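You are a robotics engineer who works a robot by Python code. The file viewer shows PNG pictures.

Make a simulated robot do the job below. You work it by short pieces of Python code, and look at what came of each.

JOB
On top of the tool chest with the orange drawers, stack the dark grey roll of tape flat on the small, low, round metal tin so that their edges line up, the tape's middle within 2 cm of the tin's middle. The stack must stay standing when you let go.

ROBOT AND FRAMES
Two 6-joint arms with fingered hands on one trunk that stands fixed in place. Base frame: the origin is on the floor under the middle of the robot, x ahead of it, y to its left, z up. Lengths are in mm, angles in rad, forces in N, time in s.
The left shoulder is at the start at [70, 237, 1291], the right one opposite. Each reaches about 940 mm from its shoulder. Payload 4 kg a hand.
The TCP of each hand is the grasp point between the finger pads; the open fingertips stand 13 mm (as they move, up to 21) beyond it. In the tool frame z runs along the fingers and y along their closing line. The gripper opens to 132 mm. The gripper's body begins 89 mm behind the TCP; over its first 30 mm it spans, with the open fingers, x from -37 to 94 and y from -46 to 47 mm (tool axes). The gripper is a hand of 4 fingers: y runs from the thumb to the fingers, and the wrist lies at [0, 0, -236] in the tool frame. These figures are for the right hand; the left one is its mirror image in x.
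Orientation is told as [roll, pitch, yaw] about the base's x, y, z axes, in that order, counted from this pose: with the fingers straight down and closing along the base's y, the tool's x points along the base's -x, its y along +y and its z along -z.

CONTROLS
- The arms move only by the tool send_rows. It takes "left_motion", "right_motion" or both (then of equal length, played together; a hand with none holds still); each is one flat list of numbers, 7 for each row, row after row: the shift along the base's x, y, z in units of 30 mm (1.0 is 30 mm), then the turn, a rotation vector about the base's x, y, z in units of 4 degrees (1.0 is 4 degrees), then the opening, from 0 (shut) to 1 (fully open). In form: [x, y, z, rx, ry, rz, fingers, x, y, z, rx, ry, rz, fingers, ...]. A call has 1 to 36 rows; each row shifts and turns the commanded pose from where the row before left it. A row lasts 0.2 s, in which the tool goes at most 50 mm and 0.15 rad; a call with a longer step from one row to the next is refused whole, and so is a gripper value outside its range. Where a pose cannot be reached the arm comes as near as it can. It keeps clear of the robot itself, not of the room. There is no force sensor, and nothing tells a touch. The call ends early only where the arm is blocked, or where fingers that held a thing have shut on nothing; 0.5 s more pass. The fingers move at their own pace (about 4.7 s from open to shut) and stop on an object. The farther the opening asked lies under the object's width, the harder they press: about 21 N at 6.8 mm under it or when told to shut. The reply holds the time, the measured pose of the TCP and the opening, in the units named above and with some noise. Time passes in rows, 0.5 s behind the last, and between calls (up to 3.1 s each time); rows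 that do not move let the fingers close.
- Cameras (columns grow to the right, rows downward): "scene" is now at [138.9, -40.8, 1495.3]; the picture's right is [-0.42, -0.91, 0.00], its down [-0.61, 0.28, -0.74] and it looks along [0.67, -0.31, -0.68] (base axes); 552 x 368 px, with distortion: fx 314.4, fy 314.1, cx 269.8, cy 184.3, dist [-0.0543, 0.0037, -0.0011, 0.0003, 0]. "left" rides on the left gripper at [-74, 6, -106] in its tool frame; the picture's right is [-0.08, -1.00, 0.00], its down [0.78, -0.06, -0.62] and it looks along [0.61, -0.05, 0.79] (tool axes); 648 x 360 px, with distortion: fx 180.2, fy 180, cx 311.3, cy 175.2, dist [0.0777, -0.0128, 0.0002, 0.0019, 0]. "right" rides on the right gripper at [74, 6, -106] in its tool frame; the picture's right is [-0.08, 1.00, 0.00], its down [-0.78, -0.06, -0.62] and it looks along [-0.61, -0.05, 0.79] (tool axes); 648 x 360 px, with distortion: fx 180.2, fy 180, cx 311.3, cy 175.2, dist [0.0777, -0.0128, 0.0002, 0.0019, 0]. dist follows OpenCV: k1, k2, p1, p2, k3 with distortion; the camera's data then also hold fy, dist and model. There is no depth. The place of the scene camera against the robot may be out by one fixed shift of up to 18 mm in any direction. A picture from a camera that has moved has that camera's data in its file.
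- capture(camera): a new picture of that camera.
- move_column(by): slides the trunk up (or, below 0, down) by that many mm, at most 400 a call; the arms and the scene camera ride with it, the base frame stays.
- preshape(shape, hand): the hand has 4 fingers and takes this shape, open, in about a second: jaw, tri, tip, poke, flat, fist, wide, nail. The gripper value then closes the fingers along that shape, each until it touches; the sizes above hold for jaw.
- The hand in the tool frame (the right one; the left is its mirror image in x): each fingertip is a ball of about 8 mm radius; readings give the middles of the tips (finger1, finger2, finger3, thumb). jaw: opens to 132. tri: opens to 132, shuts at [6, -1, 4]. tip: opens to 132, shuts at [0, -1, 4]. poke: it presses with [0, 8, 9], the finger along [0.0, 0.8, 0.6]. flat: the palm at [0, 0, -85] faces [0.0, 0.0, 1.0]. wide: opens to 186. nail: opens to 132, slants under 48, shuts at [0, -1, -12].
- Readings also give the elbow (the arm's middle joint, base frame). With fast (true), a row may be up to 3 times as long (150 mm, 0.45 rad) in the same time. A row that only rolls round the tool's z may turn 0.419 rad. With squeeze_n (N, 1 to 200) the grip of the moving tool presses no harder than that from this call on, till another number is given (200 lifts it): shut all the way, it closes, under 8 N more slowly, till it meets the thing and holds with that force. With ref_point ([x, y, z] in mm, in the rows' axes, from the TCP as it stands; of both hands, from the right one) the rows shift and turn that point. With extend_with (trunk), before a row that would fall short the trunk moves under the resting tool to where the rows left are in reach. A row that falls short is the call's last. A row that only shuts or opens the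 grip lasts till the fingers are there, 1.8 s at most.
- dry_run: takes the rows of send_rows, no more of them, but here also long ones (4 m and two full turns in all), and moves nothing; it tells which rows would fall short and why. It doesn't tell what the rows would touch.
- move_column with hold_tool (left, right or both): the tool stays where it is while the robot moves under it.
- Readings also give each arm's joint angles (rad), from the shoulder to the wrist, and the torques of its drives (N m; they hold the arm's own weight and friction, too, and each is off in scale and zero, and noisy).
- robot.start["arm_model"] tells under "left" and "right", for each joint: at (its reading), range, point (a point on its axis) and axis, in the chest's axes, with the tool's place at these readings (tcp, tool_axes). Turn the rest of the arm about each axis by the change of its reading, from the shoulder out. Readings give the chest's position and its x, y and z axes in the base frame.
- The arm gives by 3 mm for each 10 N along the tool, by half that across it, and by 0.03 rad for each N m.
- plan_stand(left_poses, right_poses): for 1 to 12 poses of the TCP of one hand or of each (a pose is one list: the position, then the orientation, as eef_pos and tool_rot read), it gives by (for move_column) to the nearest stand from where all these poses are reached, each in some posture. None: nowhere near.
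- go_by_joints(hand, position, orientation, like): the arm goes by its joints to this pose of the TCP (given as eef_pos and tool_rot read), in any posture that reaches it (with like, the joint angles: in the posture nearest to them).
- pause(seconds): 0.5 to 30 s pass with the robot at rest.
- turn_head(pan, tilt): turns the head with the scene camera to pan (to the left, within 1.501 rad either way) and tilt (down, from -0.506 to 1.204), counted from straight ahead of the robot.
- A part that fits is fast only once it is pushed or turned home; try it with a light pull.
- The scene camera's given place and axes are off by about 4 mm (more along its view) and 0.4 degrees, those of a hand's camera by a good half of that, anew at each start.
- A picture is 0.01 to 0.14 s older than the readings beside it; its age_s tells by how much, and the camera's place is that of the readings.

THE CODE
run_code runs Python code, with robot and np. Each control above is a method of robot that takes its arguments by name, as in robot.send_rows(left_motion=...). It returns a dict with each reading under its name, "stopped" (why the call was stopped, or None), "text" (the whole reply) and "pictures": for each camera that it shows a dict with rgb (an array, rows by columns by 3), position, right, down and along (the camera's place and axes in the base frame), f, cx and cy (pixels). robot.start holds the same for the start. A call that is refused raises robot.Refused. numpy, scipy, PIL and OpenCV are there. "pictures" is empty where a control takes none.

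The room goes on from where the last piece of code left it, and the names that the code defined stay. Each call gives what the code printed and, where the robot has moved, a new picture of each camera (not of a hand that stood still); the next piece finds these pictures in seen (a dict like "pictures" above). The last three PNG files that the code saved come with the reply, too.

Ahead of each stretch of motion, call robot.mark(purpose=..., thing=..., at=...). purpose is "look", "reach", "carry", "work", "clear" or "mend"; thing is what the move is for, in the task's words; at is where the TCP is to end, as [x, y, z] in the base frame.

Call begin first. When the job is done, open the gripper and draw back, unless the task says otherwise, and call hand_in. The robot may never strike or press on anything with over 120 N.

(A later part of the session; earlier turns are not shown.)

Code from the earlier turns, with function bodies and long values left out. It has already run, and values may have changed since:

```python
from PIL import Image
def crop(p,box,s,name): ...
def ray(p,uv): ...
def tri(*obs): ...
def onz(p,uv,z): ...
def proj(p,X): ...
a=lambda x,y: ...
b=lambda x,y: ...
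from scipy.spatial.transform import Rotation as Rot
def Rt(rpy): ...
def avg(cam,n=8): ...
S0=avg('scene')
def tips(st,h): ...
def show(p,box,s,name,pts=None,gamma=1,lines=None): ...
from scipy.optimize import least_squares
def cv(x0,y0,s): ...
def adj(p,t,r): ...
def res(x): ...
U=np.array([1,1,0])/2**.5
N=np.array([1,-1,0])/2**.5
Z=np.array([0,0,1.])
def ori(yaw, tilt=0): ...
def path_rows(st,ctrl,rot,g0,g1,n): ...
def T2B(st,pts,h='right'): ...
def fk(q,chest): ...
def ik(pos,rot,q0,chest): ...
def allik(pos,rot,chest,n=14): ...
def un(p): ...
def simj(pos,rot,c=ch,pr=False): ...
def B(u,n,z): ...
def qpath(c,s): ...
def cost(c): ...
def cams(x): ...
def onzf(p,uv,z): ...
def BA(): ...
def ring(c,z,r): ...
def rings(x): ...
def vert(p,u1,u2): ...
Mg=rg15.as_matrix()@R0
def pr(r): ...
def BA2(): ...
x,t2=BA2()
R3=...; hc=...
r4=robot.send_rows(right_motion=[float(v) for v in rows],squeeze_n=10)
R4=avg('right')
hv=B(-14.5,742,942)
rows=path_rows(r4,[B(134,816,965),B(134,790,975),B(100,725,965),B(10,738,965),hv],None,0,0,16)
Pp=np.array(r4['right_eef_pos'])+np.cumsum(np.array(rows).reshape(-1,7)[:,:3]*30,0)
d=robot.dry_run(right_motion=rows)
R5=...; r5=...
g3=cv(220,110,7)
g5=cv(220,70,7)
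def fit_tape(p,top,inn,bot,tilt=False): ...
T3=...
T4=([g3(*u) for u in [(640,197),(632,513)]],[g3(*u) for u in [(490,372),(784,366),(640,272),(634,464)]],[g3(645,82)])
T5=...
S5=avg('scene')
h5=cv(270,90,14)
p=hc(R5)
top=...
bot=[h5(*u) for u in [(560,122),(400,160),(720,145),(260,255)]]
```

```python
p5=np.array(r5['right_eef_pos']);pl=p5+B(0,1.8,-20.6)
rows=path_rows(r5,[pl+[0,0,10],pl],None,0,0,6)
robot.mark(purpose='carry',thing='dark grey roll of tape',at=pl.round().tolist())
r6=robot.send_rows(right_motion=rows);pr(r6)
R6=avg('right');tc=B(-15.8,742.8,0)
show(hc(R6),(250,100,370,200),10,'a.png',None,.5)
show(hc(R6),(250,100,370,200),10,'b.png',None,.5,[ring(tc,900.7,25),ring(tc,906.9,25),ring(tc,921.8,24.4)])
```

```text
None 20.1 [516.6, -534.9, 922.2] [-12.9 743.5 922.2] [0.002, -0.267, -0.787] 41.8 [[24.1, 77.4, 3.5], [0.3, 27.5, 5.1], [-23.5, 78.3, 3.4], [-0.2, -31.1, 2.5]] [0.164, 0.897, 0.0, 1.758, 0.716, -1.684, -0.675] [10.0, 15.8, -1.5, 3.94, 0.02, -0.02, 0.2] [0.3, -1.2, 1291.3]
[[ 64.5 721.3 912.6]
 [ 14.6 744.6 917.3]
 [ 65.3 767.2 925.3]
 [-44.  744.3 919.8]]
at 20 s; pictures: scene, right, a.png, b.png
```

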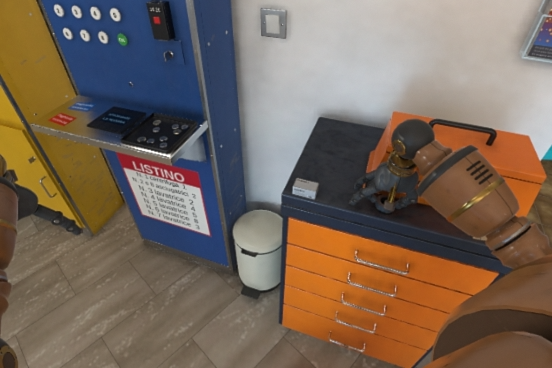

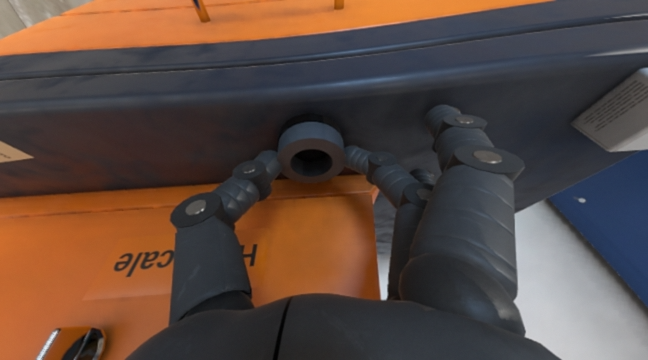

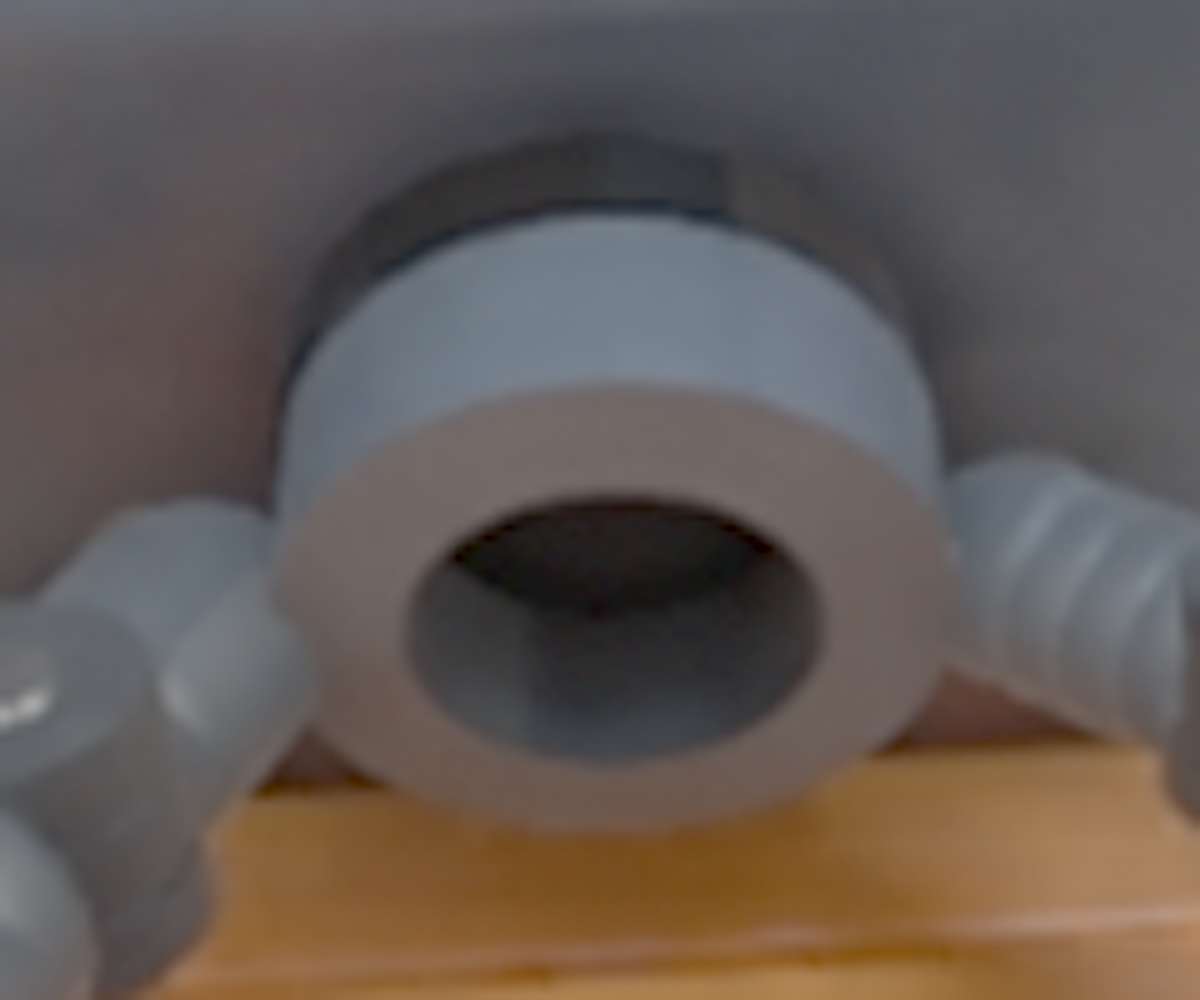

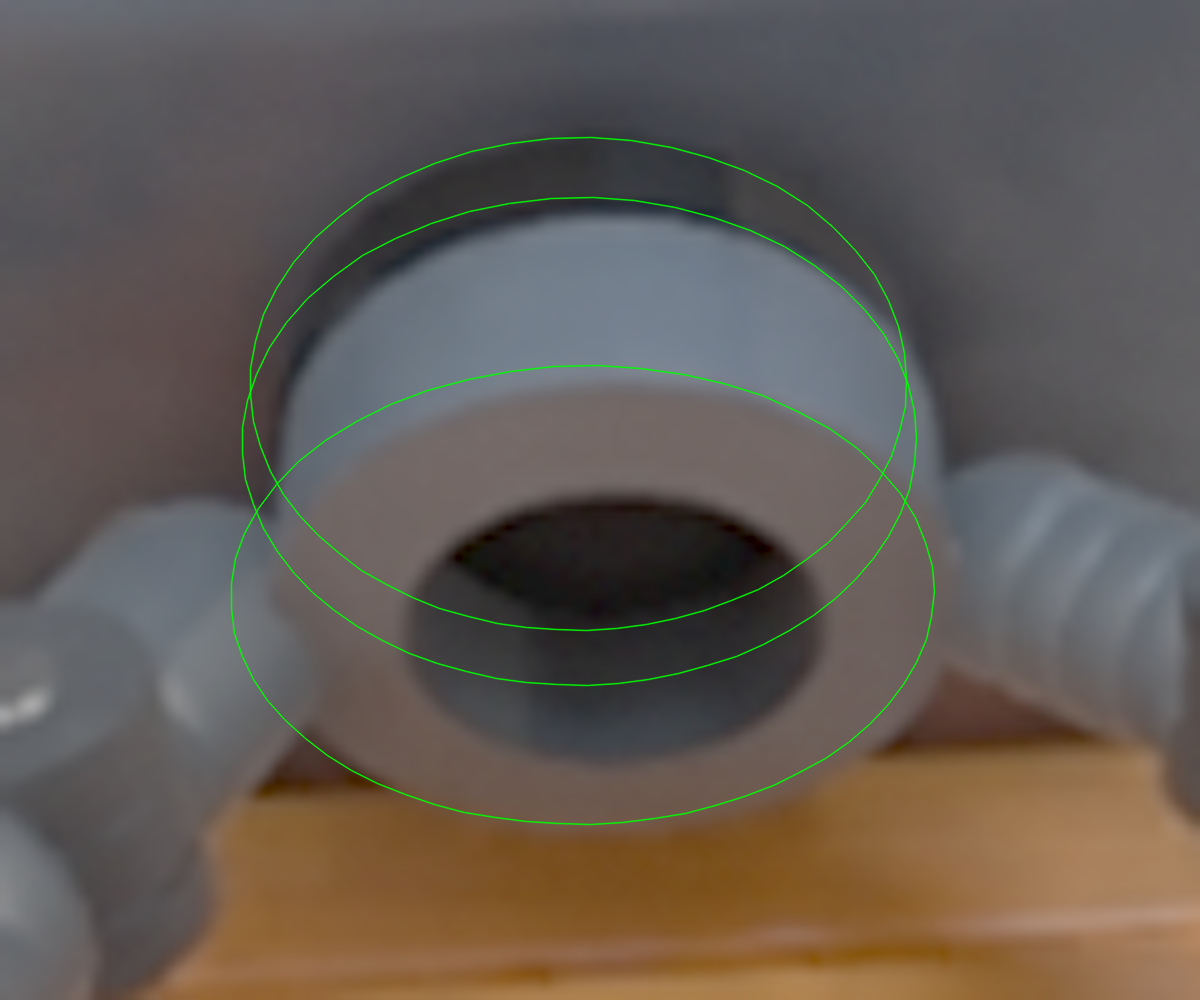

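```python
dd=B(-1.0,-.2,-1.2);p6=np.array(r6['right_eef_pos'])+dd
end=B(-16,712,1045)
st6=dict(r6);st6['right_eef_pos']=p6.tolist()
seat=[float(v) for v in dd/30]+[0,0,0,0]
away=[0,0,0,0,0,0,.56]+[0,0,0,0,0,0,.56]+path_rows(st6,[p6+[0,0,70],end],None,.56,.56,9)
d=robot.dry_run(right_motion=seat+away);print(d['text'])
if 'every row is in reach' in d['text']:
    robot.mark(purpose='carry',thing='dark grey roll of tape',at=p6.round().tolist())
    r7=robot.send_rows(right_motion=seat);pr(r7)
    robot.mark(purpose='clear',thing='dark grey roll of tape',at=end.round().tolist())
    r8=robot.send_rows(right_motion=away[:7]);pr(r8)
    if r8['right_opening']>60:
        r9=robot.send_rows(right_motion=away[14:]);pr(r9)
        R9=avg('right');S9=avg('scene')
        c=proj(hc(R9),tc+[0,0,912])[0].round().astype(int);bx=(c[0]-40,c[1]-35,c[0]+40,c[1]+35);print(bx)
        show(hc(R9),bx,12,'a.png',None,.5)
        show(S9,(355,178,415,228),16,'b.png',None,.55)
        show(r8['pictures']['right'] if 'right' in r8['pictures'] else R9,(230,100,390,200),7,'c.png',None,.5)
```

```text
every row is in reach
right fingertips at the last pose, as now bent (base frame): [[530.0, -446.0, 1035.0], [511.0, -497.0, 1039.0], [563.0, -476.0, 1047.0], [470.0, -538.0, 1041.0]]
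None 20.6 [515.1, -535.5, 921.0] [-14.4 742.9 921. ] [0.002, -0.269, -0.787] 41.8 [[24.1, 77.4, 3.5], [0.3, 27.5, 5.1], [-23.5, 78.3, 3.4], [-0.2, -31.1, 2.5]] [0.159, 0.901, 0.0, 1.759, 0.717, -1.679, -0.674] [8.41, 15.57, -1.29, 3.49, 0.18, -0.31, 0.24] [0.1, 0.3, 1290.5]
[[ 63.  720.7 911.4]
 [ 13.1 744.  916.1]
 [ 63.8 766.5 924.1]
 [-45.5 743.7 918.6]]
None 22.3 [515.0, -536.3, 921.0] [-15.1 743.4 921. ] [0.002, -0.267, -0.787] 73.1 [[23.1, 100.2, -10.0], [-0.1, 45.1, 5.7], [-23.1, 102.1, -11.8], [-0.4, -46.0, 3.1]] [0.159, 0.899, 0.0, 1.756, 0.716, -1.679, -0.675] [10.94, 16.94, -1.34, 4.35, -0.08, 0.08, 0.2] [-0.5, -0.8, 1290.3]
[[ 85.2 718.6 924.7]
 [ 30.  745.  915.6]
 [ 87.  762.7 938.7]
 [-61.1 744.5 918. ]]
None 24.6 [490.9, -515.0, 1043.6] [ -17.   711.3 1043.6] [0.002, -0.267, -0.787] 73.1 [[23.5, 101.4, -10.5], [-0.1, 45.1, 5.7], [-22.3, 101.0, -11.1], [-0.4, -46.0, 3.1]] [0.25, 1.129, 0.0, 1.955, 0.995, -1.847, -0.492] [10.05, 17.32, -1.69, 2.34, -0.07, 0.13, 0.21] [-0.6, -0.8, 1290.3]
[[  84.4  686.  1047.7]
 [  28.1  712.9 1038.2]
 [  83.9  730.  1060.4]
 [ -63.   712.4 1040.6]]
(np.int64(272), np.int64(62), np.int64(352), np.int64(132))
at 25 s; pictures: scene, right, a.png, b.png, c.png
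```

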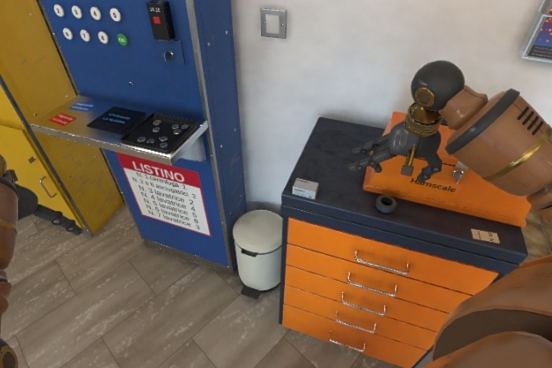

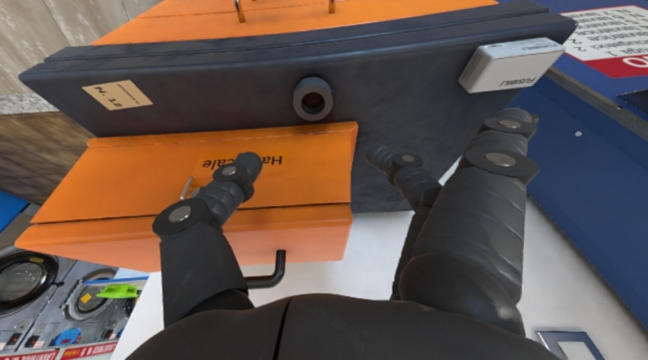

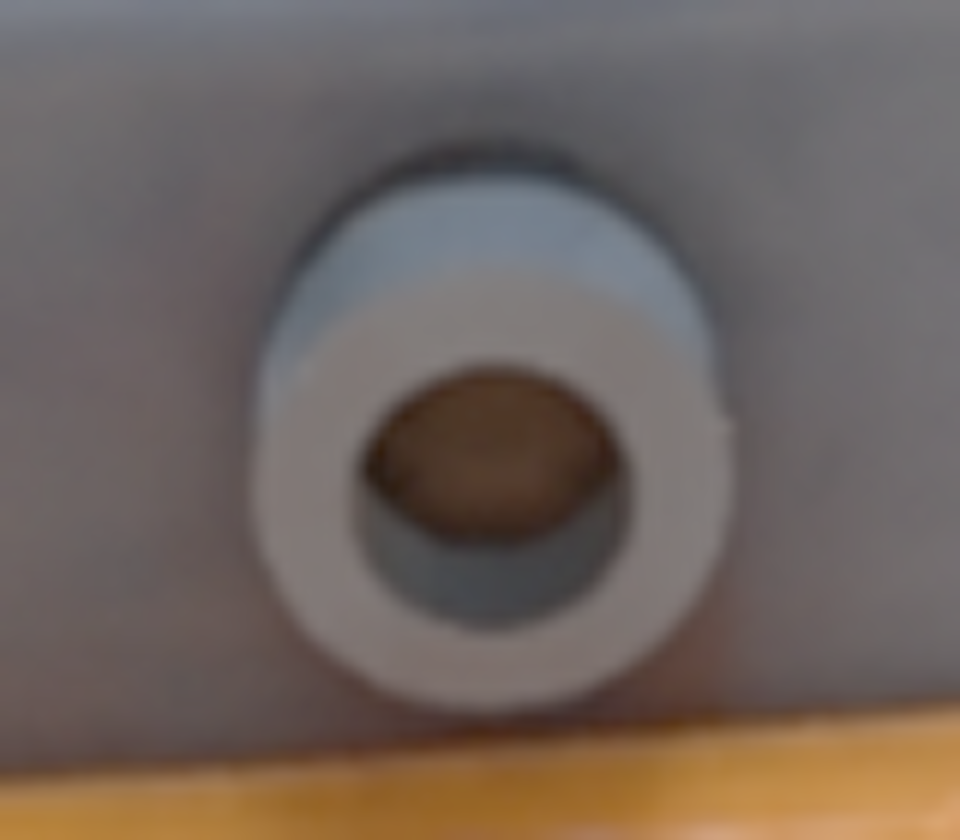

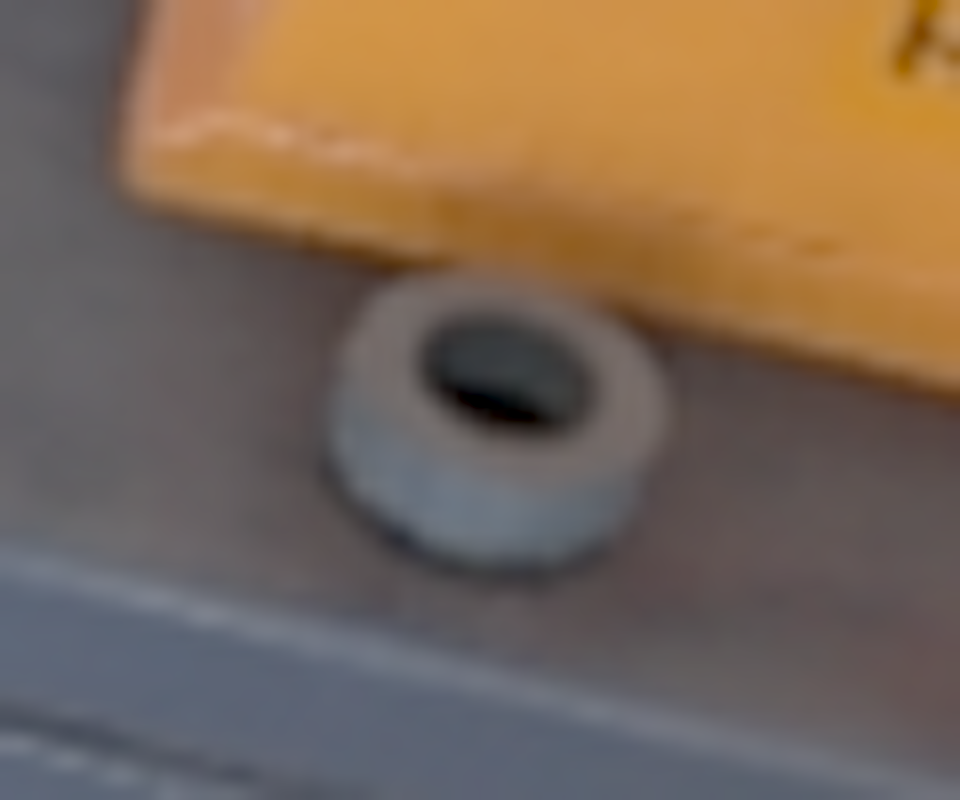

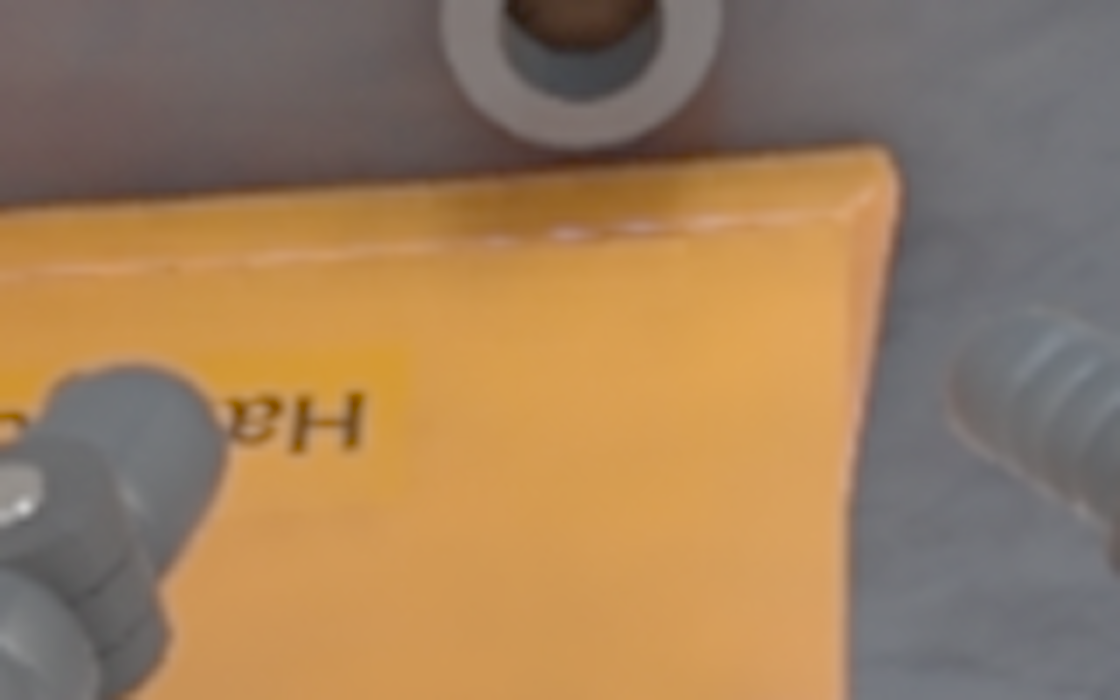

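```python
g9=cv(272,62,12)
T9=([g9(*u) for u in [(250,490),(735,480),(495,266),(488,712)]],[g9(*u) for u in [(350,497),(636,495),(495,362),(490,633)]],[g9(490,171)])
print(fit_tape(hc(R9),*T9),fit_tape(hc(R9),*T9,tilt=True),un(tc))
print('tin near edge',un(onzf(hc(R9),g9(490,133),900.7)))
LL=[ring(tc,900.7,25),ring(tc,921.8,24.4)]
show(hc(R9),bx,10,'a.png',None,.5,LL)
Image.fromarray(np.vstack([S0['rgb'][105:265,270:552],S9['rgb'][105:265,270:552]])).resize((846,960),Image.BICUBIC).save('b.png')
```

```text
(array([-15.8, 742.5, 912. ]), array([ 0., -0.]), np.float64(0.39)) (array([-17.2, 741. , 914. ]), array([ 1.6, -6. ]), np.float64(0.32)) [-15.8 742.8   0. ]
tin near edge [-13.8   719.682 900.7  ]
at 25 s; pictures: a.png, b.png
```

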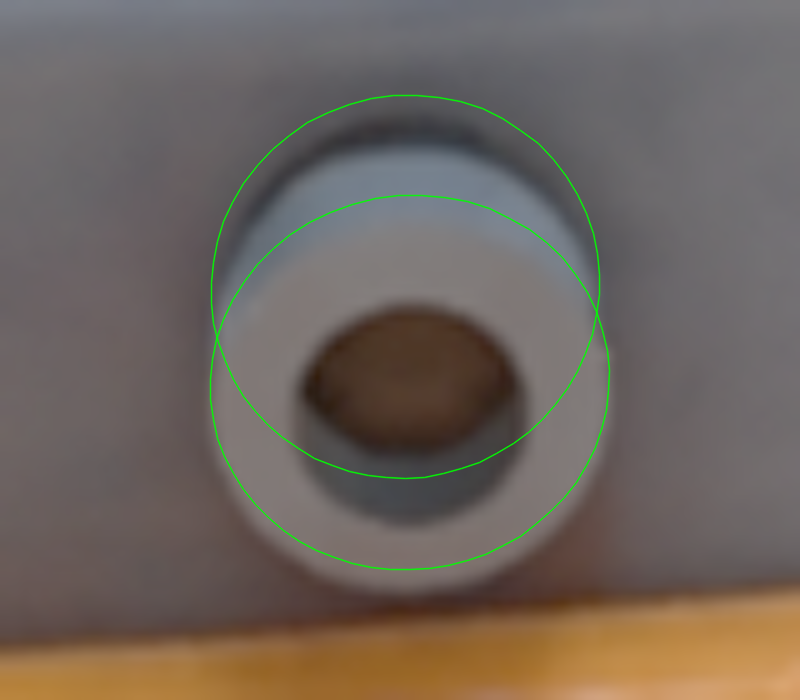

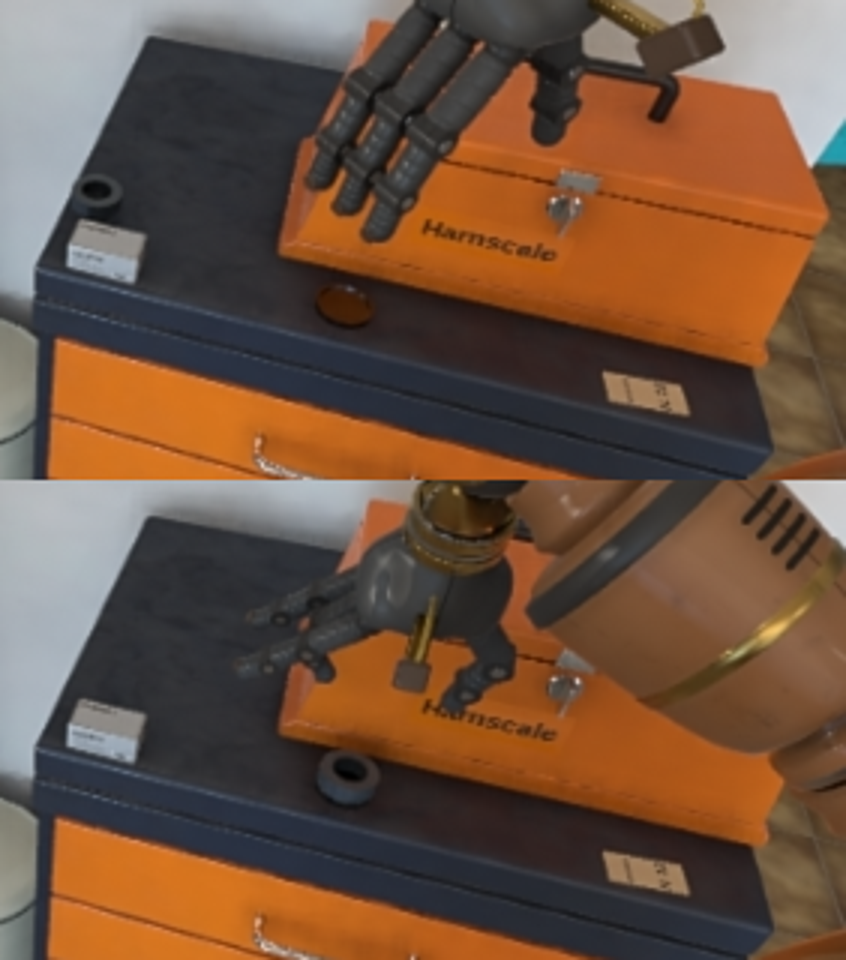

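Request:
hand_in()

```text
Handed in.
```

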